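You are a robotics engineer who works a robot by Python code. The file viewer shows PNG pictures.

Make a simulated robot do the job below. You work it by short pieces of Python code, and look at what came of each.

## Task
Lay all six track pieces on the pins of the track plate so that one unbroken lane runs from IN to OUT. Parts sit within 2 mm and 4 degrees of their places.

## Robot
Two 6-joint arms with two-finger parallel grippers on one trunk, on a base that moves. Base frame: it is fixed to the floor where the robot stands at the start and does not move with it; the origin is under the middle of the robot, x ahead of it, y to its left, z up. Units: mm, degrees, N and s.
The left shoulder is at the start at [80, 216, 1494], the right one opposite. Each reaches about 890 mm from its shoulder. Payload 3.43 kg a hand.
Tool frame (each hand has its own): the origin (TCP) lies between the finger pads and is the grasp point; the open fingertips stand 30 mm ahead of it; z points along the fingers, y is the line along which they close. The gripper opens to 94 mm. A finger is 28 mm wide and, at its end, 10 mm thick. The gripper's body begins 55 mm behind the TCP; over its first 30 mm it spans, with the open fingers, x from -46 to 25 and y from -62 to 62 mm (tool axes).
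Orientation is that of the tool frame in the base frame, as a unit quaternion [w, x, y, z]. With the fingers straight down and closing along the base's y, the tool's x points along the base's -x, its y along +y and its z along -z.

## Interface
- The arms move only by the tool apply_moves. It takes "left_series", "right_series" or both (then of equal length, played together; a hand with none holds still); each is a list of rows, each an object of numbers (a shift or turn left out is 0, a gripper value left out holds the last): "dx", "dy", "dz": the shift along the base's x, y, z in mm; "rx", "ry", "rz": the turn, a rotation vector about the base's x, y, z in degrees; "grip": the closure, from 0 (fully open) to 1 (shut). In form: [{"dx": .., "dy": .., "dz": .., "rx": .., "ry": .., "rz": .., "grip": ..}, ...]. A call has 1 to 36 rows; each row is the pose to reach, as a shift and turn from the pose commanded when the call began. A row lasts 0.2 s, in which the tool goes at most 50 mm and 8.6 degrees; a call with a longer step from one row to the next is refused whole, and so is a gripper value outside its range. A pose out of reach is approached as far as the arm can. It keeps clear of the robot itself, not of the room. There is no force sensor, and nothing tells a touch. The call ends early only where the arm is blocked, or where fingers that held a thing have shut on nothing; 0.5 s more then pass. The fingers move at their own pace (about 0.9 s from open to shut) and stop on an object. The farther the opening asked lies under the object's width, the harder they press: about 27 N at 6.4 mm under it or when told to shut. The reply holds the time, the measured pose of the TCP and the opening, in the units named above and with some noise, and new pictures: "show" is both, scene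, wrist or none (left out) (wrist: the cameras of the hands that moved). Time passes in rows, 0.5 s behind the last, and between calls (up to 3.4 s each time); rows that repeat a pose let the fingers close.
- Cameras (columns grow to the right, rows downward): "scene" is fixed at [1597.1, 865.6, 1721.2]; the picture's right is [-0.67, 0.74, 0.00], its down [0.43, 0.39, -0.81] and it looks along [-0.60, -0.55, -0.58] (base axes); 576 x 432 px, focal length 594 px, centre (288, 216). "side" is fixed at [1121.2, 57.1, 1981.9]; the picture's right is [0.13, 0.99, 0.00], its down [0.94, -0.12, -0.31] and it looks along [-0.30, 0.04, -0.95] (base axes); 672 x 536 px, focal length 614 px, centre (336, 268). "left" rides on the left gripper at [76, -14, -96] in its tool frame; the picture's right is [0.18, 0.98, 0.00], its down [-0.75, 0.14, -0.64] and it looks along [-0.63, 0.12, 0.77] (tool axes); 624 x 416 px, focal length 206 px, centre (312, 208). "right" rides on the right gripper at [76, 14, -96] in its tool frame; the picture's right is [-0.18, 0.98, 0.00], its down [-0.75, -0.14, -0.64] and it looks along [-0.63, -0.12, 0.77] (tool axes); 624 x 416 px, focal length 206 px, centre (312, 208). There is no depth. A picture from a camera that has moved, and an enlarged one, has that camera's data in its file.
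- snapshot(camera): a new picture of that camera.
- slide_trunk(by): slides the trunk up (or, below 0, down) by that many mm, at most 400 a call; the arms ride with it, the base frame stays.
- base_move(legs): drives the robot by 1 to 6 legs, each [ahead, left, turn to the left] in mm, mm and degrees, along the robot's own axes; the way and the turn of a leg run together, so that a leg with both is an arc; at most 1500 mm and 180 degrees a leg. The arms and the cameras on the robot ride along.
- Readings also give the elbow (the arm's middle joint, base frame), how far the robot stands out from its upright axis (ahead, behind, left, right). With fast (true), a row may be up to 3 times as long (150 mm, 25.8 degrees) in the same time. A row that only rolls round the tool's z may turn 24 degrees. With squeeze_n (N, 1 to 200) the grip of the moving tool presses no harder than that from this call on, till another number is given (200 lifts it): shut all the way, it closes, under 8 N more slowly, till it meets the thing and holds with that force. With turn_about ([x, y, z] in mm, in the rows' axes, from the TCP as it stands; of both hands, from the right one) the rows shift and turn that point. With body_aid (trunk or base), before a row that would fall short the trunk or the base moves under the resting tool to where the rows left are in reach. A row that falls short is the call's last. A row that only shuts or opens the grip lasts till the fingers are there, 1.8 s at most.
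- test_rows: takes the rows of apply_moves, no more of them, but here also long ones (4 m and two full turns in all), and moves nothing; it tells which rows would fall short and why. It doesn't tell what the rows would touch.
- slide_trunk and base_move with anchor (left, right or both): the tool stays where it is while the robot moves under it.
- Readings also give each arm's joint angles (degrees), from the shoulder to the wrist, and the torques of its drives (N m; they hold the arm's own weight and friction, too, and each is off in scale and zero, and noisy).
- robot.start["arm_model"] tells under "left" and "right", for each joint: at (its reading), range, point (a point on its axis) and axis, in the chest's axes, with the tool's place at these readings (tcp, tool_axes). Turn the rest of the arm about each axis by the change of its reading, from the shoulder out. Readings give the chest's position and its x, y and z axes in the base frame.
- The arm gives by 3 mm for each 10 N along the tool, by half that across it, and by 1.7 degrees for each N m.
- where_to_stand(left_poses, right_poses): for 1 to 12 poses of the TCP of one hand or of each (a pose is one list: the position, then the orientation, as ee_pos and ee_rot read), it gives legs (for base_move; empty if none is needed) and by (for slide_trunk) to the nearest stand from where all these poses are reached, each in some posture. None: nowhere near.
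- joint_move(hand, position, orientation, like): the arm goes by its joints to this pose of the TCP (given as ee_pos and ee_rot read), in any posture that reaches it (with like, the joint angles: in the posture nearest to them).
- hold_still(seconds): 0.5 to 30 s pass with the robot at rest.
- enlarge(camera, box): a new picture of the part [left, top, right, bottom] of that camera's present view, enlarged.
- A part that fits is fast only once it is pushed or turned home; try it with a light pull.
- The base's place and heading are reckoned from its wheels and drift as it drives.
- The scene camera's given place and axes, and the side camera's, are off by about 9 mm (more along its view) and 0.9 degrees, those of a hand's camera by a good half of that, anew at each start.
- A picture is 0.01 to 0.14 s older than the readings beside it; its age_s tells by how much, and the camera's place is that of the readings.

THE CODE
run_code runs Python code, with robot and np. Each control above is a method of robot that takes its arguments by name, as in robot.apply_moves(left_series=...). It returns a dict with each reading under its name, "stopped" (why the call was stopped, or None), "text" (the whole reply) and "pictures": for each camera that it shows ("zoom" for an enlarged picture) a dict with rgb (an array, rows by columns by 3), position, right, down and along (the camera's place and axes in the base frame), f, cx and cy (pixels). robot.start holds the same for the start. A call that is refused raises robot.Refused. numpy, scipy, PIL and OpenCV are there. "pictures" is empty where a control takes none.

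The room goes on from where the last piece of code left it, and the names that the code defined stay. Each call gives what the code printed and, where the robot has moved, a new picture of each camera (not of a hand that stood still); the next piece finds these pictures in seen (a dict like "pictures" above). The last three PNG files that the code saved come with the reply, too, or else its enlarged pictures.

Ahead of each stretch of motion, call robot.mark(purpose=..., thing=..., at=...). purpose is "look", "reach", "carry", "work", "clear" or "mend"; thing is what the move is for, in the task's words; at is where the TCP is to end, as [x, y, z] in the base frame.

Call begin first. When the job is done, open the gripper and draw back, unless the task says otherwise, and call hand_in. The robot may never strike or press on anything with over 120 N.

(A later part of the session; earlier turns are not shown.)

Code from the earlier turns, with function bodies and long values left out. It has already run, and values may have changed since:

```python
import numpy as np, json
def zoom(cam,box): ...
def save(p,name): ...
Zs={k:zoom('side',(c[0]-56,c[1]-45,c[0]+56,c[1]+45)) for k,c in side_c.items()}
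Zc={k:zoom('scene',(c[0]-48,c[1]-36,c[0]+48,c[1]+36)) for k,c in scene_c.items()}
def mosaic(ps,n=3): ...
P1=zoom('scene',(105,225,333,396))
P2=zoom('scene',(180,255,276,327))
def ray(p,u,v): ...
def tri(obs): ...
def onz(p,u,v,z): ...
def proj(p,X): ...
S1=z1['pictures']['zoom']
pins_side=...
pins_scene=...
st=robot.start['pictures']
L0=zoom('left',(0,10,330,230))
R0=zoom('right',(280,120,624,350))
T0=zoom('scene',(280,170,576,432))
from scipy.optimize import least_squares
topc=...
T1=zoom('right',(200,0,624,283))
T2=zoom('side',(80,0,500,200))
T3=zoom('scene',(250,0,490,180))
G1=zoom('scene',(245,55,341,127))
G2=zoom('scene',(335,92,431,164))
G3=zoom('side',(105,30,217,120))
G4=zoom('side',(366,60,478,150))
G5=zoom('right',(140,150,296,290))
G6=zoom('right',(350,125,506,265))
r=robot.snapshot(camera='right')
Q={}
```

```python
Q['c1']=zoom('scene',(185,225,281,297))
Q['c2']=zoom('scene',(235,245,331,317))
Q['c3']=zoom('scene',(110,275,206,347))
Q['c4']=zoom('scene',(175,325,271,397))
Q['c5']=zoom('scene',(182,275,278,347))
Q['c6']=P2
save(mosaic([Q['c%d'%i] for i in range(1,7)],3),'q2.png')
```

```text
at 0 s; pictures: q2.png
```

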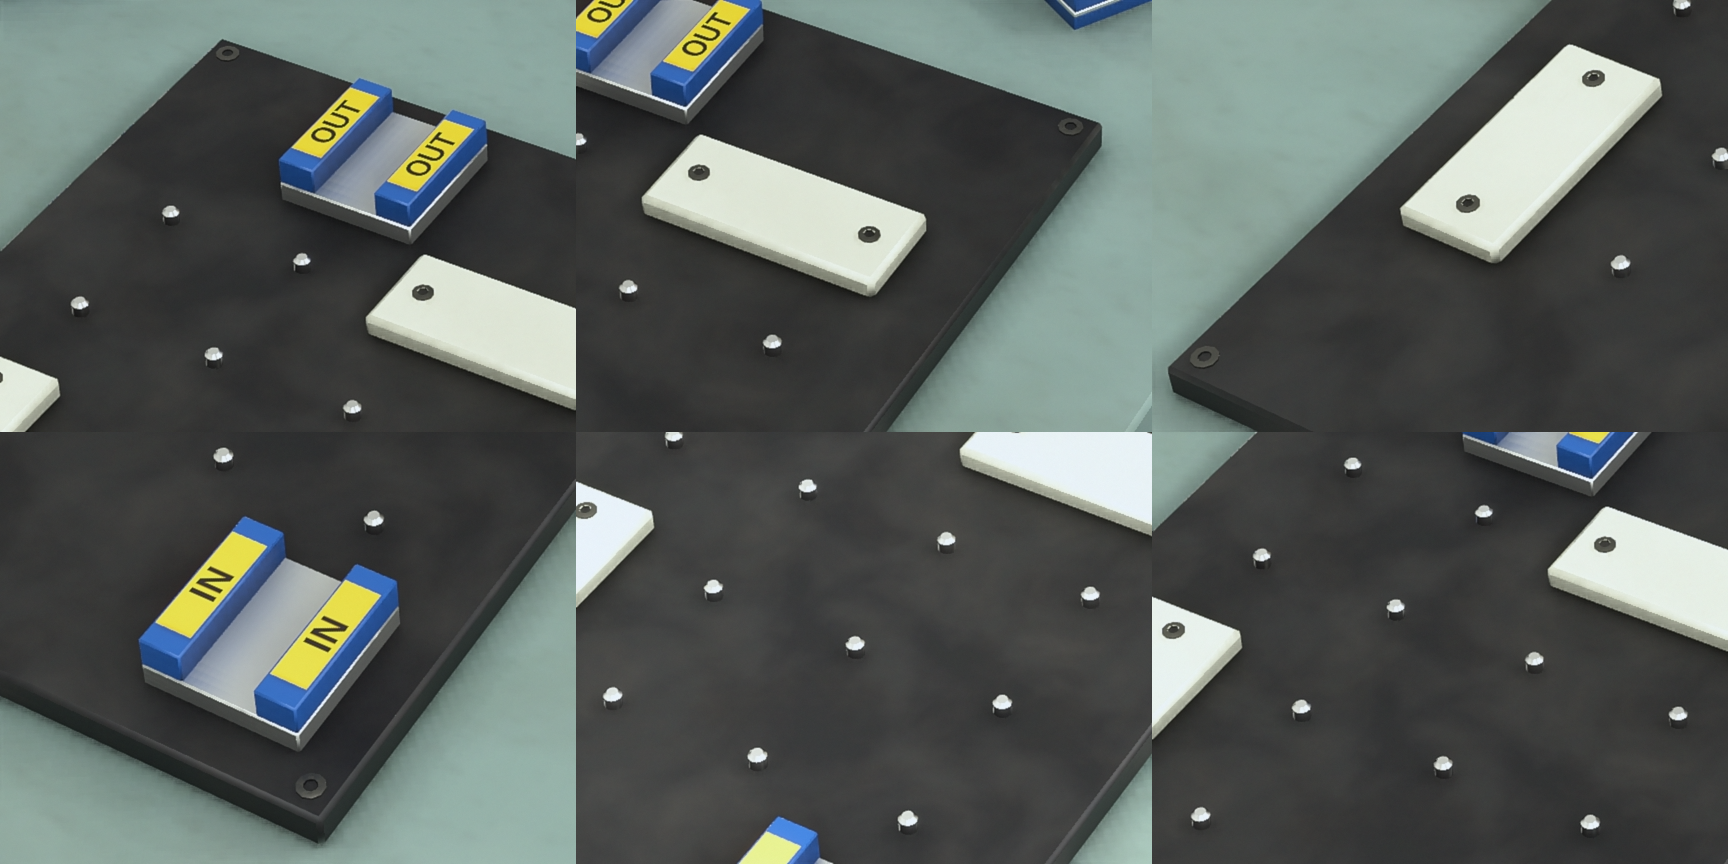

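```python
src = r'''
import numpy as np, cv2
from scipy.spatial.transform import Rotation as Rot
from scipy.ndimage import map_coordinates, gaussian_filter1d
KIND={'A':(1,-1),'B':(0,0),'C':(-1,1),'D':(1,1),'E':(1,0),'F':(-1,0)}
PAR={};PRI={}
def addpar(n,v,s):
    PAR[n]=np.array(v,float).ravel();PRI[n]=(PAR[n].copy(),np.broadcast_to(np.array(s,float),PAR[n].shape).copy())
def Rz(a):
    a=np.radians(a);c,s=np.cos(a),np.sin(a);return np.array([[c,-s,0],[s,c,0],[0,0,1.]])
def Rv(v): return cv2.Rodrigues(np.radians(np.array(v,float)))[0]
def repcam(p):
    R=np.c_[p['right'],p['down'],p['along']];U,_,V=np.linalg.svd(R);return U@V,np.array(p['position'],float)
def campose(v,P=PAR):
    R,t=v['R0'],v['t0'];m=P['m_'+v['cam']]
    t=t+R@m[:3];R=R@Rv(m[3:6])
    if v.get('n'):
        n=P[v['n']];t=t+n[:3];R=Rv(n[3:])@R
    if v.get('stand'):
        s=P[v['stand']];c=np.array([800,150,900.]);Rs=Rv(s[3:]);t=Rs@(t-c)+c+s[:3];R=Rs@R
    return R,t
def objpose(n,P=PAR):
    q=P[n]
    if len(q)==3:
        z=P['zt'][0]+(P['pl'][0] if n=='plate' else 0)
        return Rz(q[2]),np.array([q[0],q[1],z])
    if n.startswith('on_'):
        R,t=objpose('plate',P);return R@Rz(q[5])@Rv([q[3],q[4],0]),t+R@q[:3]
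    return Rz(q[5])@Rv([q[3],q[4],0]),q[:3].copy()
def pj(v,X,P=PAR,cp=None):
    R,t=cp or campose(v,P);Y=(np.atleast_2d(X)-t)@R;p=v['p'];z=np.maximum(Y[:,2:],1)
    xy=Y[:,:2]/z;k=P['k_'+v['cam']]
    xy=xy*(1+k[0]/100+k[1]/100*np.minimum((xy**2).sum(1,keepdims=True),5))
    return xy*p['f']+[p['cx']-.5,p['cy']-.5]
def seg(a,b,n,m=0.06):
    s=np.linspace(m,1-m,n)[:,None];a=np.array(a,float);b=np.array(b,float)
    return a+(b-a)*s,np.tile((b-a)/np.linalg.norm(b-a),(n,1))
def arc(c,r,a0,a1,n):
    a=np.radians(a0+(a1-a0)*(np.arange(n)+.5)/n);z=np.zeros(n)
    return np.array(c,float)+r*np.c_[np.cos(a),np.sin(a),z],np.c_[-np.sin(a),np.cos(a),z]
# edge type: 0 step, 1 ridge, 2 bottom step, 3 small circle
def piece_edges(k,P=PAR):
    a,b,H,zs,hw,db=P['pd'];h=P['pitch'][0]/2;E=[]
    for sx,kk in zip((-1,1),KIND[k]):
        if kk==0:
            for sy in(-1,1):
                E+=[(*seg([sx*2,sy*b,H],[sx*a,sy*b,H],8),0),(*seg([sx*2,sy*hw,H],[sx*a,sy*hw,H],8),0),(*seg([sx*a,sy*hw,H],[sx*a,sy*b,H],4,.25),0)]
        else:
            E+=[(*seg([sx*2,-kk*b,H],[sx*a,-kk*b,H],8),0),(*seg([sx*a,-b,H],[sx*a,b,H],9),0),
                (*seg([sx*1,kk*b,H],[sx*(h-hw),kk*b,H],3,.25),0),(*seg([sx*(h+hw),kk*b,H],[sx*a,kk*b,H],3,.25),0)]
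            am=np.degrees(np.arctan2(-kk,sx))
            E+=[(*arc([0,kk*h,H],h+hw,am-41,am+41,10),0),(*arc([0,kk*h,H],h-hw,am-36,am+36,4),0)]
    A,B=a+db,b+db
    for z,ty in((zs,1),):
        for s in(-1,1):
            E+=[(*seg([-A,s*B,z],[A,s*B,z],16,.03),ty),(*seg([s*A,-B,z],[s*A,B,z],10),ty)]
    X=np.vstack([e[0] for e in E]);T=np.vstack([e[1] for e in E]);ty=np.concatenate([[e[2]]*len(e[0]) for e in E])
    return X,T,ty
def lane(k,x,y,hw=13,h=28):
    kk=np.where(x<0,KIND[k][0],KIND[k][1])
    return np.where(kk==0,np.abs(y),np.abs(np.hypot(x,y-kk*h)-h))<hw
def solid(k,X,P=PAR):
    a,b,H,zs,hw,db=P['pd'];x,y,z=X[...,0],X[...,1],X[...,2]
    if k=='plate':
        o=np.zeros(x.shape,bool)
        for cx,cy in((-140,-28),(140,84)):
            o|=(abs(x-cx)<27)&(abs(y-cy)<27)&(z<np.where(abs(y-cy)<13,8,P['lab'][0]-.3))
        return o
    return (abs(x)<a-.1)&(abs(y)<b-.1)&(z>0)&(z<np.where(lane(k,x,y,hw+.1),zs+.4,H-.1))
PINS=[(0,0),(0,1),(1,0),(1,1),(1,2),(1,3),(2,1),(2,2),(2,3),(3,1),(3,2),(3,3)]
def plate_edges(P=PAR):
    p=P['pitch'][0];E=[];hp,rp,hs,rs=P['pin'];zl,ll,lw,lo,lx=P['lab'];zb,so,sr=P['scr']
    for r,c in PINS:
        E+=[(*arc([(r-1.5)*p,(c-1.5)*p,hp],rp,0,360,8),3),(*arc([(r-1.5)*p,(c-1.5)*p,hs],rs,0,360,12),4)]
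    for cx,cy in((-2.5*p-lx,-.5*p),(2.5*p+lx,1.5*p)):
        for s in(-1,1):
            y=cy+s*lo
            for q in(-1,1):
                E+=[(*seg([cx-ll,y+q*lw,zl],[cx+ll,y+q*lw,zl],6),5),(*seg([cx+q*ll,y-lw,zl],[cx+q*ll,y+lw,zl],4,.2),5)]
    for c in([-1.5*p,p-so],[-1.5*p,p+so],[p-so,-1.5*p],[p+so,-1.5*p]):
        E+=[(*arc([c[0],c[1],zb],sr,0,360,12),6)]
    ox,oy,oz=P['out']
    for s in(-1,1):
        E+=[(*seg([-ox,s*oy,oz],[ox,s*oy,oz],24,.02),7),(*seg([s*ox,-oy,oz],[s*ox,oy,oz],18,.03),7)]
    X=np.vstack([e[0] for e in E]);T=np.vstack([e[1] for e in E]);ty=np.concatenate([[e[2]]*len(e[0]) for e in E])
    return X,T,ty
_ec={}
def edges(k,P=PAR):
    key=(k,)+tuple(np.concatenate([P[n] for n in (('pitch','pin','lab','scr','out') if k=='plate' else ('pitch','pd'))]))
    if key not in _ec:
        if len(_ec)>500:_ec.clear()
        _ec[key]=plate_edges(P) if k=='plate' else piece_edges(k,P)
    return _ec[key]
def raybox(O,D,lo,hi):
    D=np.where(abs(D)<1e-9,1e-9,D);t1=(lo-O)/D;t2=(hi-O)/D
    tn=np.minimum(t1,t2).max(1);tf=np.maximum(t1,t2).min(1);return (tn<tf)&(tf>0)&(tn<1)
def visible(v,k,Xw,cp):
    R,t=cp;D=t-Xw;Dn=D/np.linalg.norm(D,axis=1,keepdims=True);ok=((Xw-t)@R[:,2])>20
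    S=Xw[:,None]+Dn[:,None]*np.r_[np.arange(.7,10,.7),np.arange(10,110,1.5)][None,:,None]
    for kk,n in v['objs'].items():
        Ro,to=objpose(n)
        if kk!=k:
            for d in ([0,0,-1.5],[1,1,0],[-1,-1,0],[1,-1,0],[-1,1,0]): ok&=~solid(kk,(S-to)@Ro+d).any(1)
        else: ok&=~solid(kk,(S-to)@Ro).any(1)
    for (Rh,th,w) in v.get('hands',[]):
        O=(Xw-th)@Rh;Dl=D@Rh;m=3
        bx=[([-14-m,w/2-1.5,-60],[14+m,w/2+12+m,31]),([-14-m,-w/2-12-m,-60],[14+m,-w/2+1.5,31]),([-16-m,w/2-2,-60],[16+m,w/2+16+m,8]),([-16-m,-w/2-16-m,-60],[16+m,-w/2+2,8]),([-50,-64,-115],[27,64,-52]),([-48,-48,-255],[48,48,-115])]
        if v['cam'] in('scene','side'): bx.append(([30,-30,-135],[105,45,-85]))
        for lo,hi in bx: ok&=~raybox(O,Dl,np.array(lo),np.array(hi))
    return ok
def mkview(p,cam,objs,hands=(),n=None,stand=None,name=''):
    R,t=repcam(p);return dict(p=p,cam=cam,objs=dict(objs),hands=list(hands),n=n,stand=stand,R0=R,t0=t,obs={},pts=[],name=name,im=np.asarray(p['rgb']).astype(np.float32))
def modelpts(v,k):
    cp=campose(v);X,T,ty=edges(k);Ro,to=objpose(v['objs'][k]);Xw=X@Ro.T+to
    uv=pj(v,Xw,cp=cp);h,w=v['im'].shape[:2]
    ok=(uv[:,0]>6)&(uv[:,0]<w-7)&(uv[:,1]>6)&(uv[:,1]<h-7)
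    if ok.any(): ok[ok]=visible(v,k,Xw[ok],cp)
    cl=(cp[1]-to)@Ro-X;cl/=np.linalg.norm(cl,axis=1,keepdims=True)
    N=np.c_[T[:,1],-T[:,0],T[:,2]]
    if k=='plate':
        No=N*np.sign((N*X).sum(1))[:,None]
        ok&=~((ty==7)&((No*cl).sum(1)>-0.3))
        if v['cam']=='side': ok&=ty!=4
        else: ok&=~((ty==3)&((N*cl).sum(1)>-0.55))&~((ty==4)&((N*cl).sum(1)<0.0))
        if v['cam'] in('left','right'): ok&=(ty!=3)&(ty!=4)
    else:
        No=N*np.sign((N*X).sum(1))[:,None]
        ok&=~((ty==1)&(((No*cl).sum(1)<0.25)|lane(k,X[:,0],X[:,1],15)))
        # top edges whose side face is seen almost edge-on are unclear
        so=solid(k,X+N*1.0-[0,0,1]);Nw=N*np.where(so,-1,1)[:,None];c=(Nw*cl).sum(1)
        ok&=~((ty==0)&(c>-0.02)&(c<0.3))
        ty=np.where((ty==0)&(c>0),2,ty)
    tg=pj(v,Xw+0.3*T@Ro.T,cp=cp)-uv;tg/=np.linalg.norm(tg,axis=1,keepdims=True)+1e-12
    sc=v['p']['f']/np.maximum((Xw-cp[1])@cp[0][:,2],1)
    i=np.where(ok)[0];return i,uv[i],tg[i],sc[i],ty[i]
def samp(im,uv):
    return np.stack([map_coordinates(im[...,c],[uv[...,1],uv[...,0]],order=1,mode='nearest') for c in range(3)],-1)
def response(v,uv,tg,ty,sc,S):
    nr=np.c_[-tg[:,1],tg[:,0]];tw=np.where(np.isin(ty,(3,4,6)),.35,1.3)[:,None,None]
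    pr=np.mean([samp(v['im'],uv[:,None]+nr[:,None]*S[None,:,None]+tg[:,None]*q*tw) for q in(-2,-1,0,1,2)],0)
    ds=S[1]-S[0];g=gaussian_filter1d(pr,.8/ds,axis=1,order=1)/ds
    r=np.linalg.norm(g,axis=2)
    r[ty==0]=(np.abs(g[...,2]-g[...,0])+0.3*r)[ty==0]
    r[ty==5]=np.abs(g[...,0]-g[...,2])[ty==5]
    for j in np.where(ty==1)[0]:
        s=max(.8,.45*sc[j]);r[j]=np.maximum(0,gaussian_filter1d(pr[j,:,0],s/ds)-gaussian_filter1d(pr[j,:,0],2*s/ds))
    return r,nr
def measure(v,rng=1.2,coarse=0,only=None):
    for k in v['objs']:
        if only and k not in only: continue
        v['obs'].pop(k,None)
        if k in v.get('skip',()): continue
        i,uv,tg,sc,ty=modelpts(v,k)
        if len(i)<6: continue
        if coarse:
            m=int(coarse*np.median(sc))+1;S=np.arange(-1.5*m-4,1.5*m+4.1,1.);r,nr=response(v,uv,tg,ty,sc,S);r=gaussian_filter1d(np.minimum(r,25),1.2,axis=1)
            g=np.mgrid[-m:m+1,-m:m+1].reshape(2,-1).T;j=np.rint((g@nr.T-S[0])).astype(int)
            uv=uv+g[r[np.arange(len(i))[None],j].sum(1).argmax()]
        lim=np.maximum(rng*sc,2.0);lim[np.isin(ty,(3,4))]=np.minimum(lim,np.maximum(.7*sc,2))[np.isin(ty,(3,4))]
        S=np.arange(-np.ceil(lim.max())-6,np.ceil(lim.max())+6.1,.25);r,nr=response(v,uv,tg,ty,sc,S)
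        rr=np.where(abs(S)[None]<=lim[:,None],r,0);j=rr.argmax(1);a=np.arange(len(i))
        ok=(rr[a,j]>np.where(ty==2,4,7))&(abs(S[j])<lim-.3)
        q=uv+nr*S[j][:,None]
        sig=np.hypot(.5,sc*np.choose(ty,[.15,.12,.35,.12,.25,.1,.2,.4]))
        v['obs'][k]=(i[ok],q[ok],nr[ok],sig[ok])
def vres(v,P):
    cp=campose(v,P);out=[np.zeros(0)]
    for k,(i,q,nr,sig) in v['obs'].items():
        Ro,to=objpose(v['objs'][k],P);X=edges(k,P)[0][i]
        out.append(((pj(v,X@Ro.T+to,P,cp)-q)*nr).sum(1)/sig)
    for f,uv,s in v['pts']:
        out.append((pj(v,f(P),P,cp)[0]-uv)/s)
    return np.concatenate(out)
GLOB=['zt','pl','pitch','pd','pin','lab','scr','out','plate']
def deps(v):
    return set(GLOB+['m_'+v['cam'],'k_'+v['cam']]+[x for x in(v.get('n'),v.get('stand')) if x]+[v['objs'][k] for k in v['objs'] if k in v['obs'] or v['pts']]+v.get('xdeps',[]))
COV={}
def solve(V,free=None,it=4,c=1.5,extra=None,wt=0.5):
    if free is None:
        free=set().union(*[deps(v) for v in V])
    free=[n for n in PAR if n in free];off={};N=0
    for n in free: off[n]=N;N+=len(PAR[n])
    for _ in range(it):
        Hs=np.zeros((N,N));g=np.zeros(N)
        for n in free:
            m,s=PRI[n];j=off[n]+np.arange(len(m));Hs[j,j]+=1/s**2;g[j]+=(PAR[n]-m)/s**2
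        items=[(lambda P,v=v:vres(v,P),deps(v),True) for v in V]+[(f,d,False) for f,d in (extra or [])]
        for f,d,rob in items:
            r=f(PAR)
            if not len(r): continue
            w=wt**2/(1+(r/c)**2) if rob else np.ones(len(r));J=[];ix=[]
            for n in free:
                if n not in d: continue
                for j in range(len(PAR[n])):
                    P=dict(PAR);P[n]=PAR[n].copy();P[n][j]+=1e-3;J.append((f(P)-r)/1e-3);ix.append(off[n]+j)
            if not ix: continue
            J=np.array(J);Hs[np.ix_(ix,ix)]+=(J*w)@J.T;g[ix]+=J@(w*r)
        C=np.linalg.inv(Hs);dx=-C@g
        for n in free:
            j=off[n]+np.arange(len(PAR[n]));PAR[n]=PAR[n]+dx[j];COV[n]=np.sqrt(np.diag(C)[j])
def report(V,names):
    print(' '.join('%s:%d/%.2f'%(v['name'],len(r),1.48*np.median(abs(r))) for v in V for r in [vres(v,PAR)] if len(r)))
    for n in names: print(n,PAR[n],'+-',COV.get(n))
def overlay(v,s=1):
    im=cv2.resize(v['im'].astype(np.uint8),None,fx=s,fy=s,interpolation=cv2.INTER_CUBIC)
    for k in v['objs']:
        i,uv,tg,sc,ty=modelpts(v,k)
        for u,t in zip(uv,tg):
            a=((u+.5)*s-.5-2*t)*16;b=((u+.5)*s-.5+2*t)*16
            cv2.line(im,tuple(int(x) for x in a),tuple(int(x) for x in b),(255,0,0),1,cv2.LINE_AA,4)
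    return im
'''
open('fitlib.py','w').write(src); exec(src)
for c in('scene','side'): addpar('m_'+c,np.zeros(6),[6,6,10,.6,.6,.6]); addpar('k_'+c,[0,0],[.01,.01])
for c in('left','right'): addpar('m_'+c,np.zeros(6),[3,3,5,.35,.35,.35]); addpar('k_'+c,[0,0],[.01,.01])
addpar('zt',[895],20);addpar('pl',[8],5);addpar('pitch',[56],1)
addpar('pd',[55,27,18,7.3,13,0],[1,1,3,3,2,.5])
addpar('pin',[5,1.8,3.7,3],[2,1,2,1]);addpar('lab',[18,20,6.2,20,0],[3,2,1,1,2]);addpar('scr',[6,33,4],[3,3,1]);addpar('out',[181,128,-.3],[5,5,.01])
yaw0={'A':115.5,'B':4.5,'C':10.5,'D':28,'E':72,'F':-32}
for k in topc:
    X=np.array([onz(Zs[k],*q,912) for q in topc[k]]).mean(0); addpar('p'+k,[X[0],X[1],yaw0[k]],50)
addpar('plate',[1042,190,13],50)
OBJ={k:'p'+k for k in 'ABCDEF'};OBJ['plate']='plate'
def quat2R(q): return Rot.from_quat([q[1],q[2],q[3],q[0]]).as_matrix()
H0=[(quat2R(robot.start[h+'_ee_rot']),np.array(robot.start[h+'_ee_pos']),94) for h in('left','right')]
def opt(n,X): 
    def f(P):
        R,t=objpose(n,P);return R@np.array(X(P) if callable(X) else X,float)+t
    return f
V0=[]
def near_corner(k,Xw):
    R,t=objpose('p'+k);l=(Xw-t)@R;return [55*np.sign(l[0]),27*np.sign(l[1]),18]
for k in 'ABCDEF':
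    v=mkview(Zs[k],'side',OBJ,H0,name='s'+k);v['pts']=[(opt('p'+k,near_corner(k,onz(Zs[k],*q,912))),np.array(q),1.) for q in topc[k]];V0.append(v)
sc_c={'A':[(191,164),(418,186),(394,245),(160,222)],'B':[(901-576,127),(995-576,162),(835-576,277),(738-576,238)],'C':[(304,128),(411,160),(274,286),(164,250)],'D':[(252,119),(378,136),(334,283),(200,264)],'E':[(726-576,148),(843-576,107),(998-576,251),(877-576,300)],'F':[(1290-1152,189),(1556-1152,139),(1587-1152,213),(1313-1152,265)]}
for k in 'ABCDEF':
    v=mkview(Zc[k],'scene',OBJ,H0,name='c'+k);v['pts']=[(opt('p'+k,near_corner(k,onz(Zc[k],*q,912))),np.array(q),1.) for q in sc_c[k]];V0.append(v)
vS=mkview(S1,'side',OBJ,H0,name='S1');vP=mkview(P1,'scene',OBJ,H0,name='P1')
for v,d in((vS,pins_side),(vP,pins_scene)):
    v['pts']=[(opt('plate',[(r-1.5)*56,(c-1.5)*56,5]),np.array(q),1.) for (r,c),q in d.items()];V0.append(v)
addpar('nL0',np.zeros(6),[.7,.7,.7,.1,.1,.1]);addpar('nR0',np.zeros(6),[.7,.7,.7,.1,.1,.1])
vL=mkview(L0,'left',OBJ,H0,n='nL0',name='L0');vR=mkview(R0,'right',OBJ,H0,n='nR0',name='R0')
vL['pts']=[(opt('p'+k,near_corner(k,onz(L0,*q,914))),np.array(q),1.) for k,q in [('D',(385,72)),('D',(465,37)),('D',(470,239)),('C',(141,146)),('C',(236,292)),('B',(13,160)),('B',(123,299))]]
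vR['pts']=[(opt('p'+k,near_corner(k,onz(R0,*q,914))),np.array(q),1.) for k,q in [('D',(497,151)),('D',(604,111)),('D',(498,233))]]
V0+=[vL,vR]
solve(V0,c=100,it=5);report(V0,['m_scene','m_side','m_left','m_right','zt','pl','plate']+['p'+k for k in 'ABCDEF'])
```

```text
sA:8/0.94 sB:8/1.27 sC:8/1.93 sD:8/1.36 sE:8/1.45 sF:8/2.02 cA:8/1.09 cB:8/1.53 cC:8/1.14 cD:8/0.30 cE:8/1.12 cF:8/1.56 S1:24/0.36 P1:24/0.48 L0:14/6.06 R0:6/0.50
m_scene [ 1.45  1.67 -8.39 -0.3   0.54  0.98] +- [4.48 3.76 3.84 0.12 0.18 0.15]
m_side [-4.87 -2.51 10.28 -0.09  0.37  0.05] +- [4.6  4.63 3.36 0.24 0.24 0.21]
m_left [-2.18  2.13  0.68  1.68  0.54 -0.11] +- [2.53 2.47 3.52 0.3  0.26 0.27]
m_right [ 1.69 -1.47 -2.6   0.11  0.17 -0.16] +- [2.7  2.49 3.69 0.31 0.3  0.31]
zt [878.83] +- [3.17]
pl [12.45] +- [1.07]
plate [1036.88  194.28   12.88] +- [3.01 2.82 0.32]
pA [ 573.12 -151.    119.66] +- [3.32 2.91 0.37]
pB [ 710.82 -109.2     5.62] +- [3.16 2.77 0.32]
pC [684.73 -13.11  10.64] +- [3.03 2.72 0.32]
pD [601.29 167.65  26.74] +- [2.91 2.73 0.3 ]
pE [738.82 186.01  71.79] +- [2.87 2.67 0.33]
pF [883.63 -91.63 -29.81] +- [3.12 2.74 0.33]
at 0 s; pictures: none, as the robot has not moved
```

```python
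print(vres(vL,PAR).reshape(-1,2))
for c in('scene','side','left','right'): addpar('k_'+c,[0,0],[1,5])
solve(V0,c=100,it=6);report(V0,['m_scene','m_side','m_left','m_right','k_scene','k_side','k_left','k_right','zt','pl','plate']+['p'+k for k in 'ABCDEF'])
print(vres(vL,PAR).reshape(-1,2))
save(np.vstack([overlay(vL,2),overlay(vR,2)]),'o1.png')
```

```text
[[ -1.71   0.39]
 [ -2.15   4.41]
 [ -4.79   3.64]
 [ -5.84  -2.98]
 [ -8.63   0.3 ]
 [-12.    -8.23]
 [ 52.27   3.79]]
sA:8/0.97 sB:8/1.74 sC:8/2.78 sD:8/1.36 sE:8/1.23 sF:8/1.69 cA:8/1.21 cB:8/1.09 cC:8/0.93 cD:8/0.66 cE:8/0.81 cF:8/1.62 S1:24/0.46 P1:24/0.68 L0:14/4.35 R0:6/1.43
m_scene [-4.79  2.79 -9.14 -0.24  0.93  1.4 ] +- [4.52 3.96 7.78 0.13 0.18 0.16]
m_side [ 2.28 -6.83  2.56 -0.28  0.31  0.68] +- [4.68 4.77 7.58 0.25 0.24 0.22]
m_left [-4.59 -1.81  3.42  0.88  1.43 -0.13] +- [2.56 2.51 3.88 0.31 0.29 0.27]
m_right [ 3.66  0.75 -6.07  0.05  0.32  0.03] +- [2.74 2.51 4.33 0.32 0.32 0.31]
k_scene [-0.19 -1.37] +- [0.56 4.22]
k_side [0.32 0.95] +- [0.68 2.69]
k_left [ 4.22 -3.7 ] +- [0.9  0.26]
k_right [-0.6  -0.02] +- [0.91 0.81]
zt [883.17] +- [3.54]
pl [12.56] +- [1.13]
plate [1039.09  197.44   12.31] +- [3.24 2.91 0.32]
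pA [ 572.16 -143.    118.96] +- [3.59 3.02 0.38]
pB [ 709.71 -102.98    5.23] +- [3.43 2.87 0.33]
pC [685.28  -6.03  10.23] +- [3.28 2.84 0.32]
pD [604.39 175.1   26.42] +- [3.13 2.84 0.3 ]
pE [741.51 192.11  71.15] +- [3.09 2.77 0.33]
pF [882.92 -86.95 -30.44] +- [3.4  2.83 0.34]
[[ -1.57  -2.73]
 [  2.52   1.18]
 [ -6.59   3.61]
 [ -8.26  -2.5 ]
 [-19.66   0.44]
 [ -0.91  -3.15]
 [ 40.8    3.25]]
at 0 s; pictures: o1.png
```

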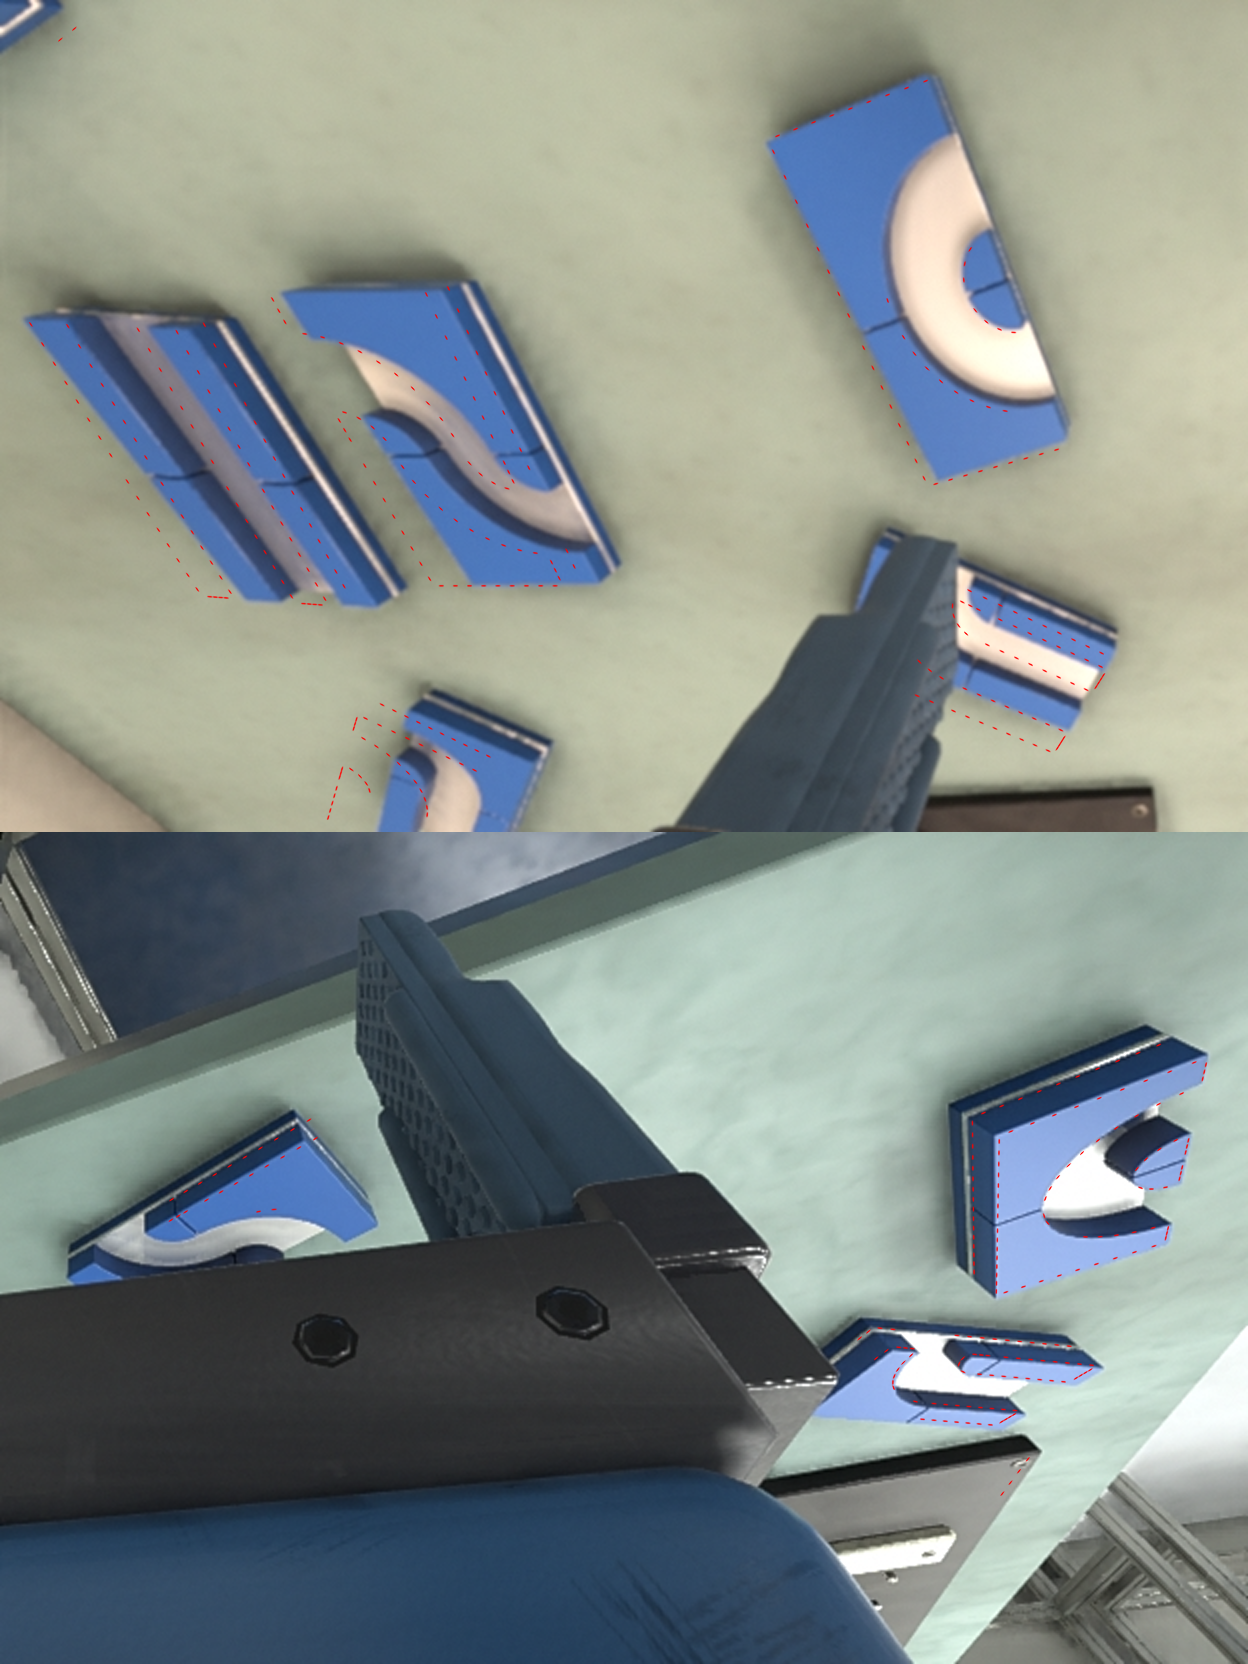

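```python
vL['pts']=vL['pts'][:6]
for c in('scene','side','left','right'): addpar('k_'+c,[0,0],[.01,.01])
solve(V0,c=3,it=6)
NM=['m_scene','m_side','m_left','m_right','zt','pl','pitch','pd','pin','lab','scr','out','plate']+['p'+k for k in 'ABCDEF']
report(V0,NM[:6])
VQ=[mkview(p,'side' if n[0]=='s' else 'scene',OBJ,H0,name=n) for n,p in Q.items()]
def tri2(obs):
    A=np.zeros((3,3));b=np.zeros(3)
    for v,u,w in obs:
        R,t=campose(v);p=v['p'];d=R@[(u+.5-p['cx'])/p['f'],(w+.5-p['cy'])/p['f'],1];d/=np.linalg.norm(d);M=np.eye(3)-np.outer(d,d);A+=M;b+=M@t
    return np.linalg.solve(A,b)
def loc(n,X):
    R,t=objpose(n);return (X-t)@R
q={v['name']:v for v in VQ}
for a,b in [(('s1',42,185),('c1',227,52)),(('s2',1039-672,62),('c2',1070-576,126)),(('s4',567,990-536),('c4',311,786-432)),(('s2',859-672,449),('c2',699-576,172)),(('s2',1070-672,370),('c2',869-576,234)),(('s3',1476-1344,215),('c3',1593-1152,78)),(('s3',1565-1344,451),('c3',1467-1152,203)),(('s1',319,272),('c1',292,147)),(('s1',436,85),('c1',472,130)),(('s4',353,1020-536),('c4',155,626-432)),(('s4',463,808-536),('c4',382,595-432)),(('s1',499,232),('c1',409,201)),(('s1',496,243),('c1',410,243)),(('s2',1129-672,419),('c2',873-576,284))]:
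    print(a,loc('plate',tri2([(q[a[0]],*a[1:]),(q[b[0]],*b[1:])])))
```

```text
sA:8/0.75 sB:8/0.73 sC:8/0.60 sD:8/0.67 sE:8/0.84 sF:8/1.04 cA:8/0.85 cB:8/0.82 cC:8/1.11 cD:8/0.36 cE:8/0.75 cF:8/0.84 S1:24/0.48 P1:24/0.51 L0:12/0.91 R0:6/0.97
m_scene [ 4.5   2.18 -6.87 -0.24  0.36  0.78] +- [4.5  3.8  3.86 0.12 0.18 0.15]
m_side [-1.15  0.66 10.85 -0.01  0.26 -0.22] +- [4.61 4.65 3.39 0.24 0.24 0.21]
m_left [-3.   -0.67 -1.14  0.07 -0.15  0.15] +- [2.53 2.47 3.55 0.31 0.26 0.28]
m_right [ 1.94  1.12 -2.7  -0.06  0.21  0.02] +- [2.71 2.49 3.71 0.31 0.3  0.31]
zt [882.29] +- [3.2]
pl [11.98] +- [1.1]
('s1', 42, 185) [-175.65 -120.75    1.25]
('s2', 367, 62) [-175.92  120.46    0.71]
('s4', 567, 454) [175.12 120.43   0.53]
('s2', 187, 449) [-84.09  22.01   9.59]
('s2', 398, 370) [-83.96  89.43   9.62]
('s3', 132, 215) [ 21.9  -83.99   9.67]
('s3', 221, 451) [ 89.33 -84.06   9.86]
('s1', 319, 272) [-119.61  -54.22   19.82]
('s1', 436, 85) [-159.39   -1.93   19.3 ]
('s4', 353, 484) [159.6   57.45  18.51]
('s4', 463, 272) [119.19 109.69  19.11]
('s1', 499, 232) [-112.22   -0.64   20.84]
('s1', 496, 243) [-111.92   -0.36    1.94]
('s2', 457, 419) [-65.04 100.86   7.  ]
at 0 s; pictures: none, as the robot has not moved
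```

```python
addpar('scr',[9.5,33.6,4],[3,3,1]);addpar('lab',[19.3,20,6.2,20,0],[3,2,1,1,2]);addpar('out',[183.5,128.5,-.5],[5,5,.01])
V0=V0[:12]+VQ+[vL,vR]
for v in V0: v['pts']=[]
for it,rg in enumerate((1.8,1.3,1.0,1.0)):
    for v in V0: measure(v,rg,coarse=3 if (it==0 and v['cam'] in('left','right')) else 0)
    solve(V0,it=3)
report(V0,NM)
q={v['name']:v for v in V0}
save(mosaic([overlay(q[n]) for n in('cB','cE','cF','c1','c2','c4')],3),'o1.png')
```

```text
sA:85/0.06 sB:76/0.51 sC:85/0.31 sD:71/0.01 sE:103/0.02 sF:38/0.49 cA:206/0.39 cB:280/0.38 cC:230/0.38 cD:130/0.40 cE:147/0.55 cF:131/0.60 s1:68/0.05 s2:46/0.24 s3:64/0.46 s4:64/0.06 s5:74/0.54 s6:25/0.43 c1:110/0.02 c2:73/0.01 c3:53/0.30 c4:56/0.02 c5:90/0.01 c6:110/0.02 L0:322/0.57 R0:153/0.55
m_scene [ 3.53  5.81 -8.87 -0.12  0.4   0.82] +- [3.94 3.   6.21 0.03 0.13 0.1 ]
m_side [-0.9  -0.38  7.42 -0.05  0.2  -0.14] +- [2.79 2.96 4.64 0.06 0.09 0.16]
m_left [-3.5  -0.98 -5.14 -0.19  0.08  0.51] +- [2.15 2.1  2.84 0.13 0.15 0.16]
m_right [ 2.42  1.09 -0.5   0.19  0.36 -0.05] +- [2.39 2.29 3.01 0.15 0.18 0.16]
zt [881.66] +- [3.4]
pl [10.98] +- [2.16]
pitch [56.05] +- [0.24]
pd [55.53 27.48 17.42  6.5  12.87  0.07] +- [0.24 0.12 1.95 1.95 0.06 0.09]
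pin [5.36 1.89 3.92 3.06] +- [1.1  0.03 1.11 0.11]
lab [19.16 20.06  6.24 20.22  0.02] +- [1.1  0.1  0.05 0.09 0.07]
scr [ 9.19 33.84  3.94] +- [1.11 0.16 0.05]
out [183.82 128.89  -0.5 ] +- [1.38 1.02 0.01]
plate [1038.28  195.3    13.08] +- [3.02 2.31 0.16]
pA [ 575.78 -152.15  119.82] +- [2.52 2.29 0.2 ]
pB [ 713.79 -109.07    6.44] +- [2.54 2.19 0.18]
pC [686.95 -13.83  10.73] +- [2.43 2.06 0.19]
pD [603.37 166.93  26.89] +- [2.32 2.05 0.18]
pE [740.6  185.98  71.89] +- [2.41 2.07 0.18]
pF [886.47 -91.34 -29.62] +- [2.78 2.24 0.2 ]
at 0 s; pictures: o1.png
```

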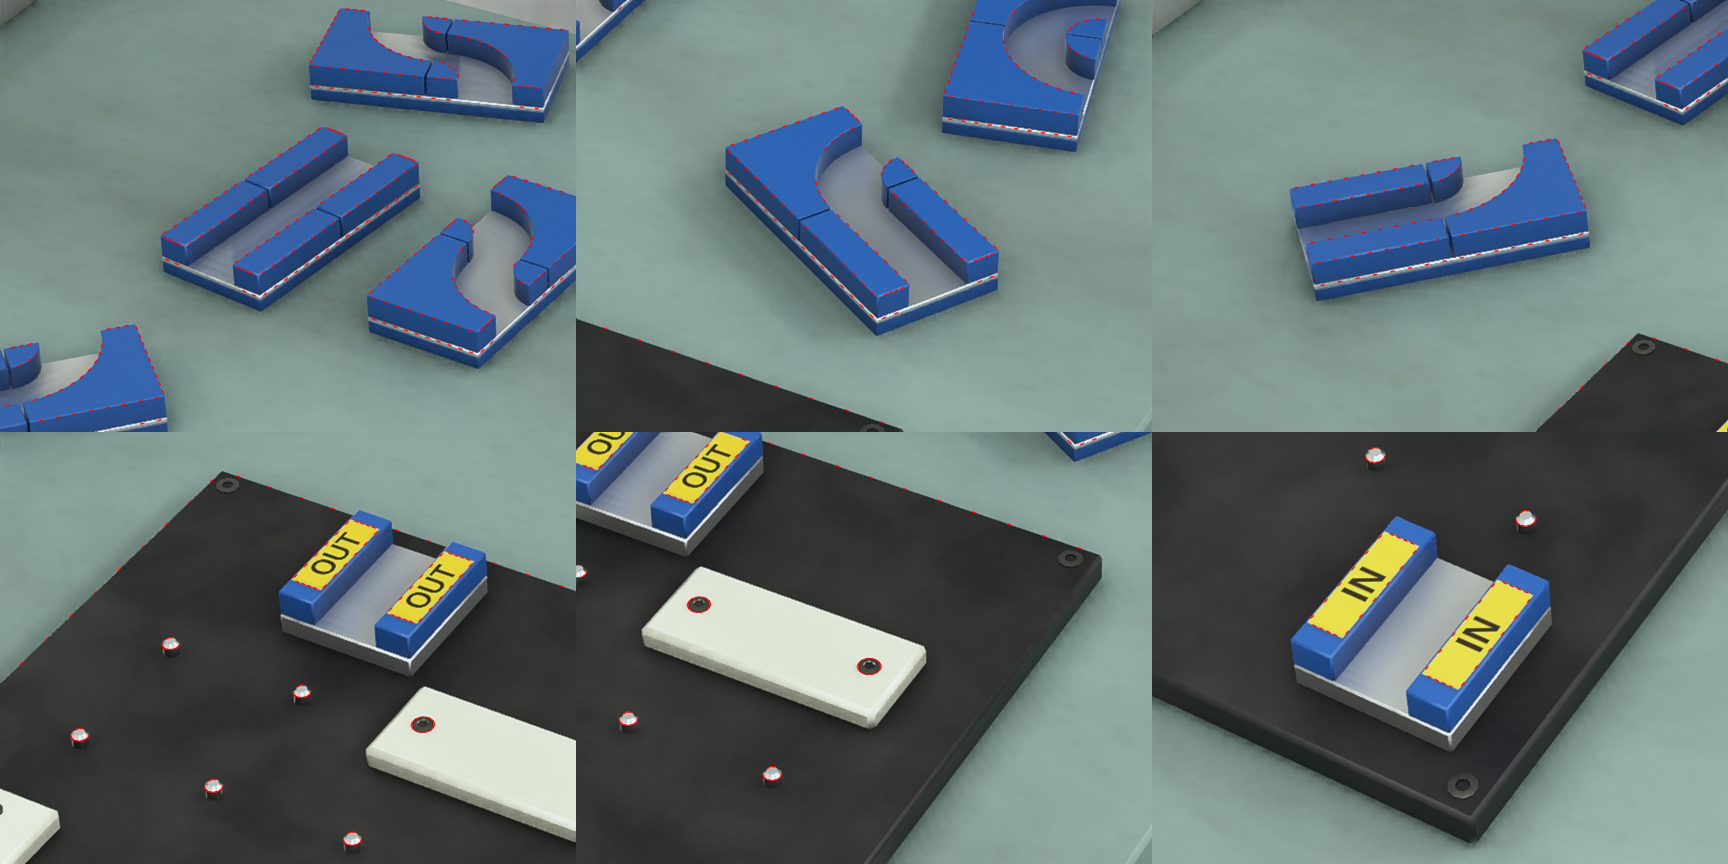

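```python
src=src.replace("q=uv+nr*S[j][:,None]","jj=np.clip(j,1,len(S)-2);y0,y1,y2=r[a,jj-1],r[a,jj],r[a,jj+1];sub=np.clip(.5*(y0-y2)/np.minimum(y0-2*y1+y2,-1e-9),-.5,.5);q=uv+nr*(S[j]+.25*sub)[:,None]")
def reload_lib():
    global PAR,PRI
    a,b=dict(PAR),dict(PRI);exec(src,globals());PAR.update(a);PRI.update(b);open('fitlib.py','w').write(src)
reload_lib()
def height_of(v,n,xy,uv):
    f=lambda z:pj(v,opt(n,[*xy,z[0]])(PAR))[0]-uv
    s=least_squares(f,[0.]);return s.x[0].round(2),s.fun
q={v['name']:v for v in V0}
for nm,k,uv in [('cC','C',(1427-1152,320)),('cB','B',(836-576,310)),('cD','D',(332,751-432)),('cE','E',(877-576,767-432)),('cF','F',(1316-1152,732-432)),('cA','A',(394,278))]:
    c=min([(sx*55.5,sy*27.5) for sx in(-1,1) for sy in(-1,1)],key=lambda c:np.linalg.norm(pj(q[nm],opt('p'+k,[*c,0])(PAR))[0]-uv))
    print(k,height_of(q[nm],'p'+k,c,uv))
print('IN',height_of(q['c4'],'plate',(167.5,111.5),(299,750-432)),'OUT',height_of(q['c1'],'plate',(-112.5,-.5),(410,243)))
print('platebottom',height_of(q['c4'],'plate',(183.5,128.5),(321,843-432)))
def drawfing(v,Rh,th,w,s=2,im=None):
    im=cv2.resize(v['im'].astype(np.uint8),None,fx=s,fy=s,interpolation=cv2.INTER_CUBIC) if im is None else im
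    for sy in(-1,1):
        pts=np.array([[14,sy*w/2,10],[14,sy*w/2,30],[14,sy*(w/2+10),30],[-14,sy*(w/2+10),30],[-14,sy*w/2,30],[-14,sy*w/2,10],[-14,sy*w/2,30],[14,sy*w/2,30]])
        uv=(pj(v,pts@Rh.T+th)+.5)*s-.5
        cv2.polylines(im,[(uv*16).astype(np.int32)],False,(255,255,0),1,cv2.LINE_AA,4)
    return im
vg=[mkview(G1,'scene',{}),mkview(G2,'scene',{}),mkview(G3,'side',{}),mkview(G4,'side',{}),mkview(G5,'right',{}),mkview(G6,'right',{})]
Rt=H0[1][0];tR=G5['position']-Rt@[76,14,-96];tL=L0['position']-Rt@[76,-14,-96]
print(tR,tL)
a=drawfing(vg[0],Rt,tR,94,3)[600:1200,400:1250];b=drawfing(vg[1],Rt,tL,94,3)[690:1290,300:1350]
save(np.hstack([a,b]),'o1.png')
save(np.hstack([drawfing(vg[4],Rt,tR,94,3)[100:700,700:1400],drawfing(vg[5],Rt,tR,94,3)[100:700,350:1050]]),'o2.png')
# table leg, lower frame, base outline
def onzv(v,u,w,z):
    R,t=campose(v);p=v['p'];d=R@[(u+.5-p['cx'])/p['f'],(w+.5-p['cy'])/p['f'],1];return t+d*(z-t[2])/d[2]
vT0=mkview(T0,'scene',{});vT1=mkview(T1,'right',{});vT2=mkview(T2,'side',{});vside=mkview(st['side'],'side',{})
cor=onzv(vside,384,96,881);e2=onzv(vside,584,535,881);U=(e2-cor)/np.linalg.norm(e2-cor);W=np.array([U[1],-U[0],0])
uw=lambda X:np.array([(X-cor)@U,(X-cor)@W,X[2]])
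print(cor,U,'foot',uw(onzv(vT0,226,380,0)),uw(onzv(vT1,289,72,0)))
print('wheel',onzv(vT0,321,255,105),onzv(vT0,369,262,105),onzv(vT0,273,250,105))
```

```text
C (np.float64(-0.45), array([-0.94,  0.03]))
B (np.float64(-0.03), array([ 0.63, -0.05]))
D (np.float64(-0.47), array([-0.04, -0.  ]))
E (np.float64(-0.61), array([-1.28, -0.04]))
F (np.float64(-0.28), array([-0.1 ,  0.02]))
A (np.float64(-0.56), array([-0.6 ,  0.01]))
IN (np.float64(0.92), array([-0.,  0.])) OUT (np.float64(1.15), array([ 0.03, -0.  ]))
platebottom (np.float64(-12.59), array([ 0.04, -0.  ]))
[ 428.1 -168.1 1001.8] [ 611.5  256.9 1105.7]
[415.13 253.46 881.  ] [0.97 0.22 0.  ] foot [37.01 62.88  0.  ] [32.1  65.07  0.  ]
wheel [118.76 204.88 105.  ] [ 66.87 296.6  105.  ] [176.79 115.08 105.  ]
at 0 s; pictures: o1.png, o2.png
```

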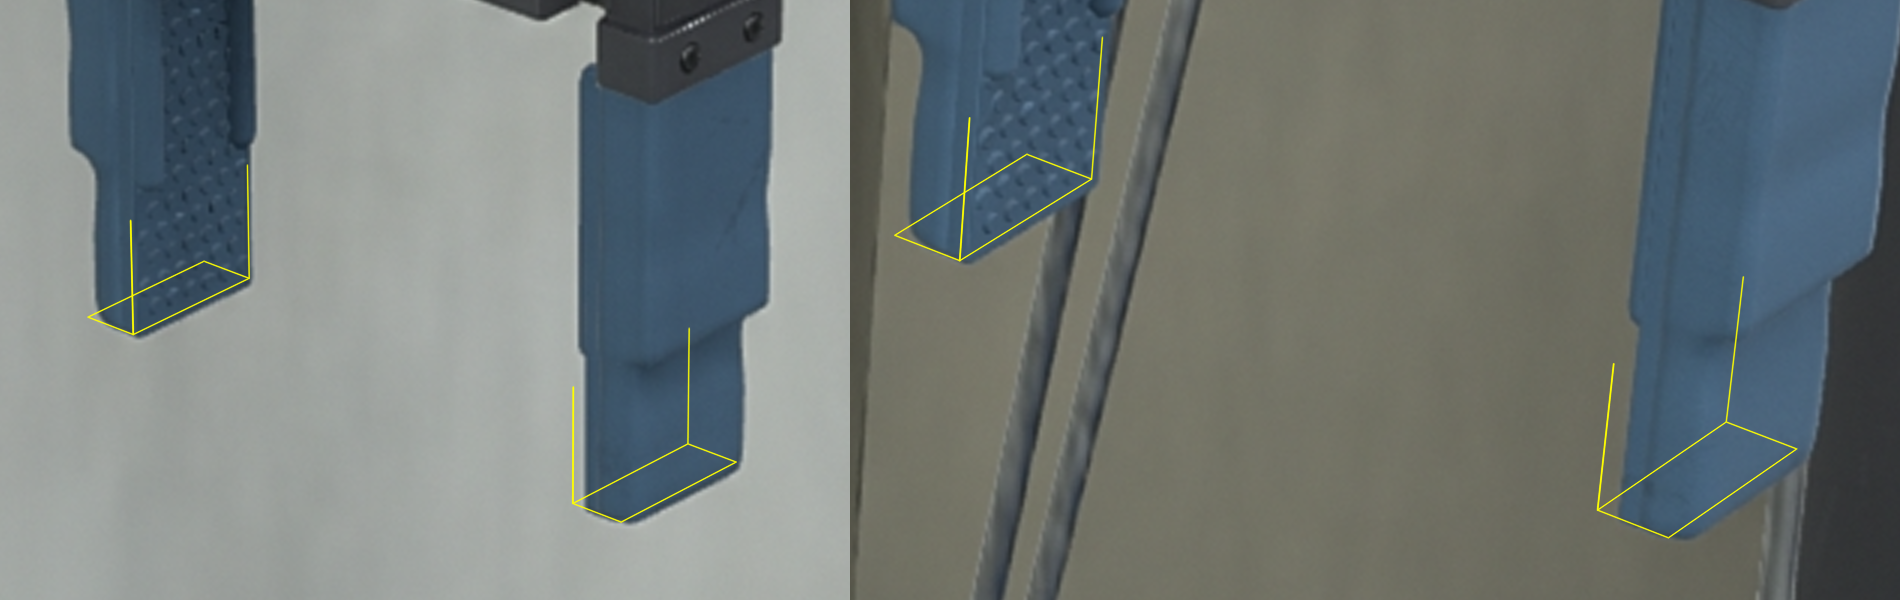

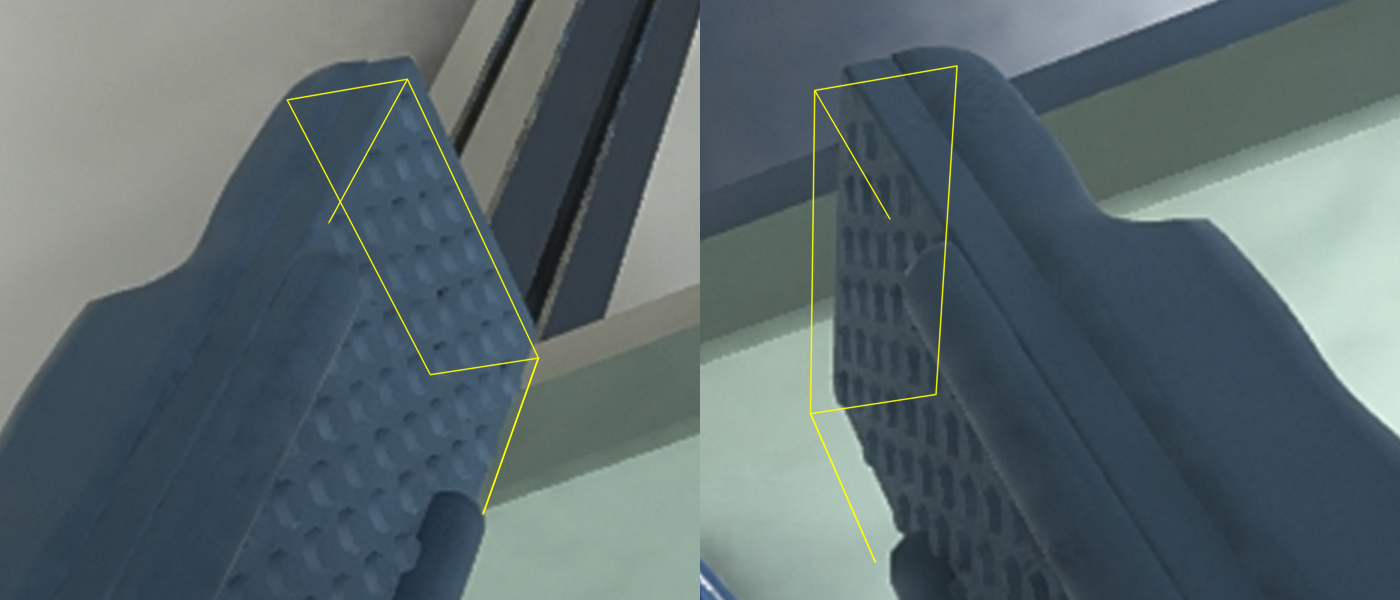

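```python
addpar('fing',[14,0.3],[.7,.7])
addpar('pitch',[56],.02);addpar('pd',[55.5,27.5,18,7,12.9,0],[.3,.3,.05,1,1,.3]);addpar('lab',[18.15,20,6.2,20.2,0],[.05,2,1,1,2]);addpar('out',[184,128.5,-.5],[5,5,.01])
PAR['zt']-=.5;PAR['pl']+=1.5;PAR['pin'][[0,2]]-=1;PAR['scr'][0]-=1
def fpt(Rh,th,n,sx,sy,w=94,stand=None):
    def f(P):
        X=Rv(P[n][3:])@Rh@np.array([sx*P['fing'][0],sy*(w/2+P['fing'][1]),30]-np.array([76,0,-96]))+Rh@[76,0,-96]+th+P[n][:3]
        if stand:
            s=P[stand];c=np.array([800,150,900.]);X=Rv(s[3:])@(X-c)+c+s[:3]
        return X
    return f
fo=[(0,tR,'nR0',[(-1,-1,179.3,312.3),(1,-1,216.7,293.7),(-1,1,328.3,369.7)]),(1,tL,'nL0',[(-1,-1,138.7,318),(1,-1,182,291),(-1,1,355.3,404.3)]),
(2,tR,'nR0',[(-1,-1,230,466),(-1,1,531,432)]),(3,tL,'nL0',[(-1,1,477,446),(-1,-1,136,487)]),(4,tR,'nR0',[(1,-1,370.3,52),(-1,-1,412,145.7)]),(5,tR,'nR0',[(1,1,164,55),(-1,1,161,164.7)])]
for i,th,n,L in fo:
    v=vg[i];v['name']='g%d'%i;v['xdeps']=['fing',n];v['pts']=[(fpt(Rt,th,n,sx,sy),np.array([u,w]),.7) for sx,sy,u,w in L]
    if v['cam']=='right': v['n']='nR0'
V0=V0+vg
for it in range(2):
    for v in V0: measure(v,1.0)
    solve(V0,it=3)
report(V0,NM+['fing','nR0','nL0'])
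cor=onzv(vside,384,96,PAR['zt'][0]);e2=onzv(vside,584,535,PAR['zt'][0]);U=(e2-cor)/np.linalg.norm(e2-cor);W=np.array([U[1],-U[0],0])
print(cor,U)
TGT={'B':(56,84,0),'E':(56,28,180),'F':(56,-28,-180),'D':(-28,56,-90),'A':(-28,-56,90),'C':(-84,-56,-90)}
for u0,w0 in[(190,-330),(200,-350),(200,-370)]:
    c=cor+u0*U+w0*W;sh=c[:2]+[80,-216];print('centre',c)
    for k in 'DEBCAF':
        a=PAR['p'+k][:2]-sh;b=opt('plate',[*TGT[k][:2],0])(PAR)[:2]-sh
        print(' ',k,np.linalg.norm(a).round(),np.degrees(np.arctan2(a[1],a[0])).round(),np.linalg.norm(b).round(),np.degrees(np.arctan2(b[1],b[0])).round())
# picture of the planned layout
im=np.zeros((720,520,3),np.uint8);gx,gy=np.mgrid[-180:180:.5,-130:130:.5]
for k,(x,y,a) in TGT.items():
    L=np.stack([gx-x,gy-y,gx*0],-1)@Rz(a);ins=(abs(L[...,0])<55.5)&(abs(L[...,1])<27.5)
    im[ins]=(50,100,200);im[ins&lane(k,L[...,0],L[...,1])]=230
    cv2.putText(im,k,(int((y+130)*2)-8,int((x+180)*2)+8),0,.9,(255,0,0),2)
im[solid('plate',np.stack([gx,gy,gx*0+12],-1))]=(250,220,50)
save(im,'plan.png')
```

```text
sA:85/0.17 sB:76/0.37 sC:85/0.32 sD:70/0.16 sE:103/0.22 sF:38/0.36 cA:206/0.29 cB:280/0.32 cC:230/0.33 cD:130/0.38 cE:147/0.40 cF:131/0.37 s1:68/0.17 s2:46/0.22 s3:64/0.38 s4:64/0.19 s5:74/0.42 s6:25/0.41 c1:110/0.20 c2:73/0.16 c3:52/0.27 c4:56/0.14 c5:90/0.15 c6:110/0.16 L0:321/0.46 R0:133/0.44 g0:6/0.64 g1:6/0.62 g2:4/0.86 g3:4/5.89 g4:4/1.02 g5:4/0.31
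m_scene [ 3.39  4.62 -7.31 -0.12  0.36  0.79] +- [2.31 0.89 1.09 0.03 0.08 0.06]
m_side [-2.16 -0.5   7.74 -0.06  0.19 -0.19] +- [1.98 1.35 0.89 0.06 0.09 0.09]
m_left [-5.56 -0.93 -5.58 -0.18  0.08  0.48] +- [0.54 0.94 0.58 0.12 0.11 0.12]
m_right [ 1.2   2.74 -0.24  0.2   0.42 -0.14] +- [0.42 0.41 0.78 0.14 0.14 0.11]
zt [881.87] +- [0.61]
pl [12.56] +- [0.16]
pitch [56.] +- [0.02]
pd [55.47 27.45 18.    7.08 12.86  0.07] +- [0.05 0.04 0.05 0.11 0.03 0.09]
pin [4.36 1.89 2.93 3.06] +- [0.11 0.03 0.18 0.11]
lab [18.15 20.03  6.24 20.2   0.01] +- [0.05 0.05 0.04 0.04 0.07]
scr [ 8.19 33.8   3.93] +- [0.13 0.06 0.04]
out [182.59 127.98  -0.5 ] +- [0.27 0.23 0.01]
plate [1038.09  194.07   13.13] +- [0.72 1.03 0.1 ]
pA [ 576.38 -153.39  119.85] +- [0.69 0.61 0.14]
pB [ 714.22 -110.25    6.48] +- [0.68 0.66 0.12]
pC [687.31 -15.13  10.79] +- [0.63 0.64 0.13]
pD [603.67 165.37  26.94] +- [0.65 0.61 0.13]
pE [740.73 184.52  71.95] +- [0.67 0.69 0.12]
pF [886.68 -92.41 -29.58] +- [0.69 0.83 0.15]
fing [13.94  0.8 ] +- [0.19 0.22]
nR0 [-0.12 -0.22 -0.02  0.03  0.02  0.01] +- [0.63 0.59 0.57 0.09 0.09 0.09]
nL0 [ 0.13  0.16  0.1   0.05 -0.02 -0.01] +- [0.62 0.58 0.57 0.09 0.1  0.09]
[415.62 251.65 881.87] [0.97 0.22 0.  ]
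centre [526.72 615.87 881.87]
  D 235.0 -91.0 422.0 -22.0
  E 254.0 -58.0 507.0 -19.0
  B 521.0 -78.0 480.0 -13.0
  C 423.0 -79.0 458.0 -38.0
  A 554.0 -93.0 495.0 -33.0
  F 566.0 -60.0 539.0 -24.0
centre [531.98 637.6  881.87]
  D 256.0 -92.0 426.0 -25.0
  E 270.0 -61.0 510.0 -22.0
  B 542.0 -79.0 480.0 -16.0
  C 443.0 -80.0 467.0 -40.0
  A 576.0 -94.0 503.0 -35.0
  F 583.0 -62.0 544.0 -26.0
centre [527.49 657.09 881.87]
  D 276.0 -91.0 438.0 -27.0
  E 289.0 -63.0 522.0 -23.0
  B 562.0 -79.0 490.0 -18.0
  C 463.0 -80.0 483.0 -42.0
  A 595.0 -93.0 518.0 -37.0
  F 602.0 -62.0 557.0 -28.0
at 0 s; pictures: plan.png
```

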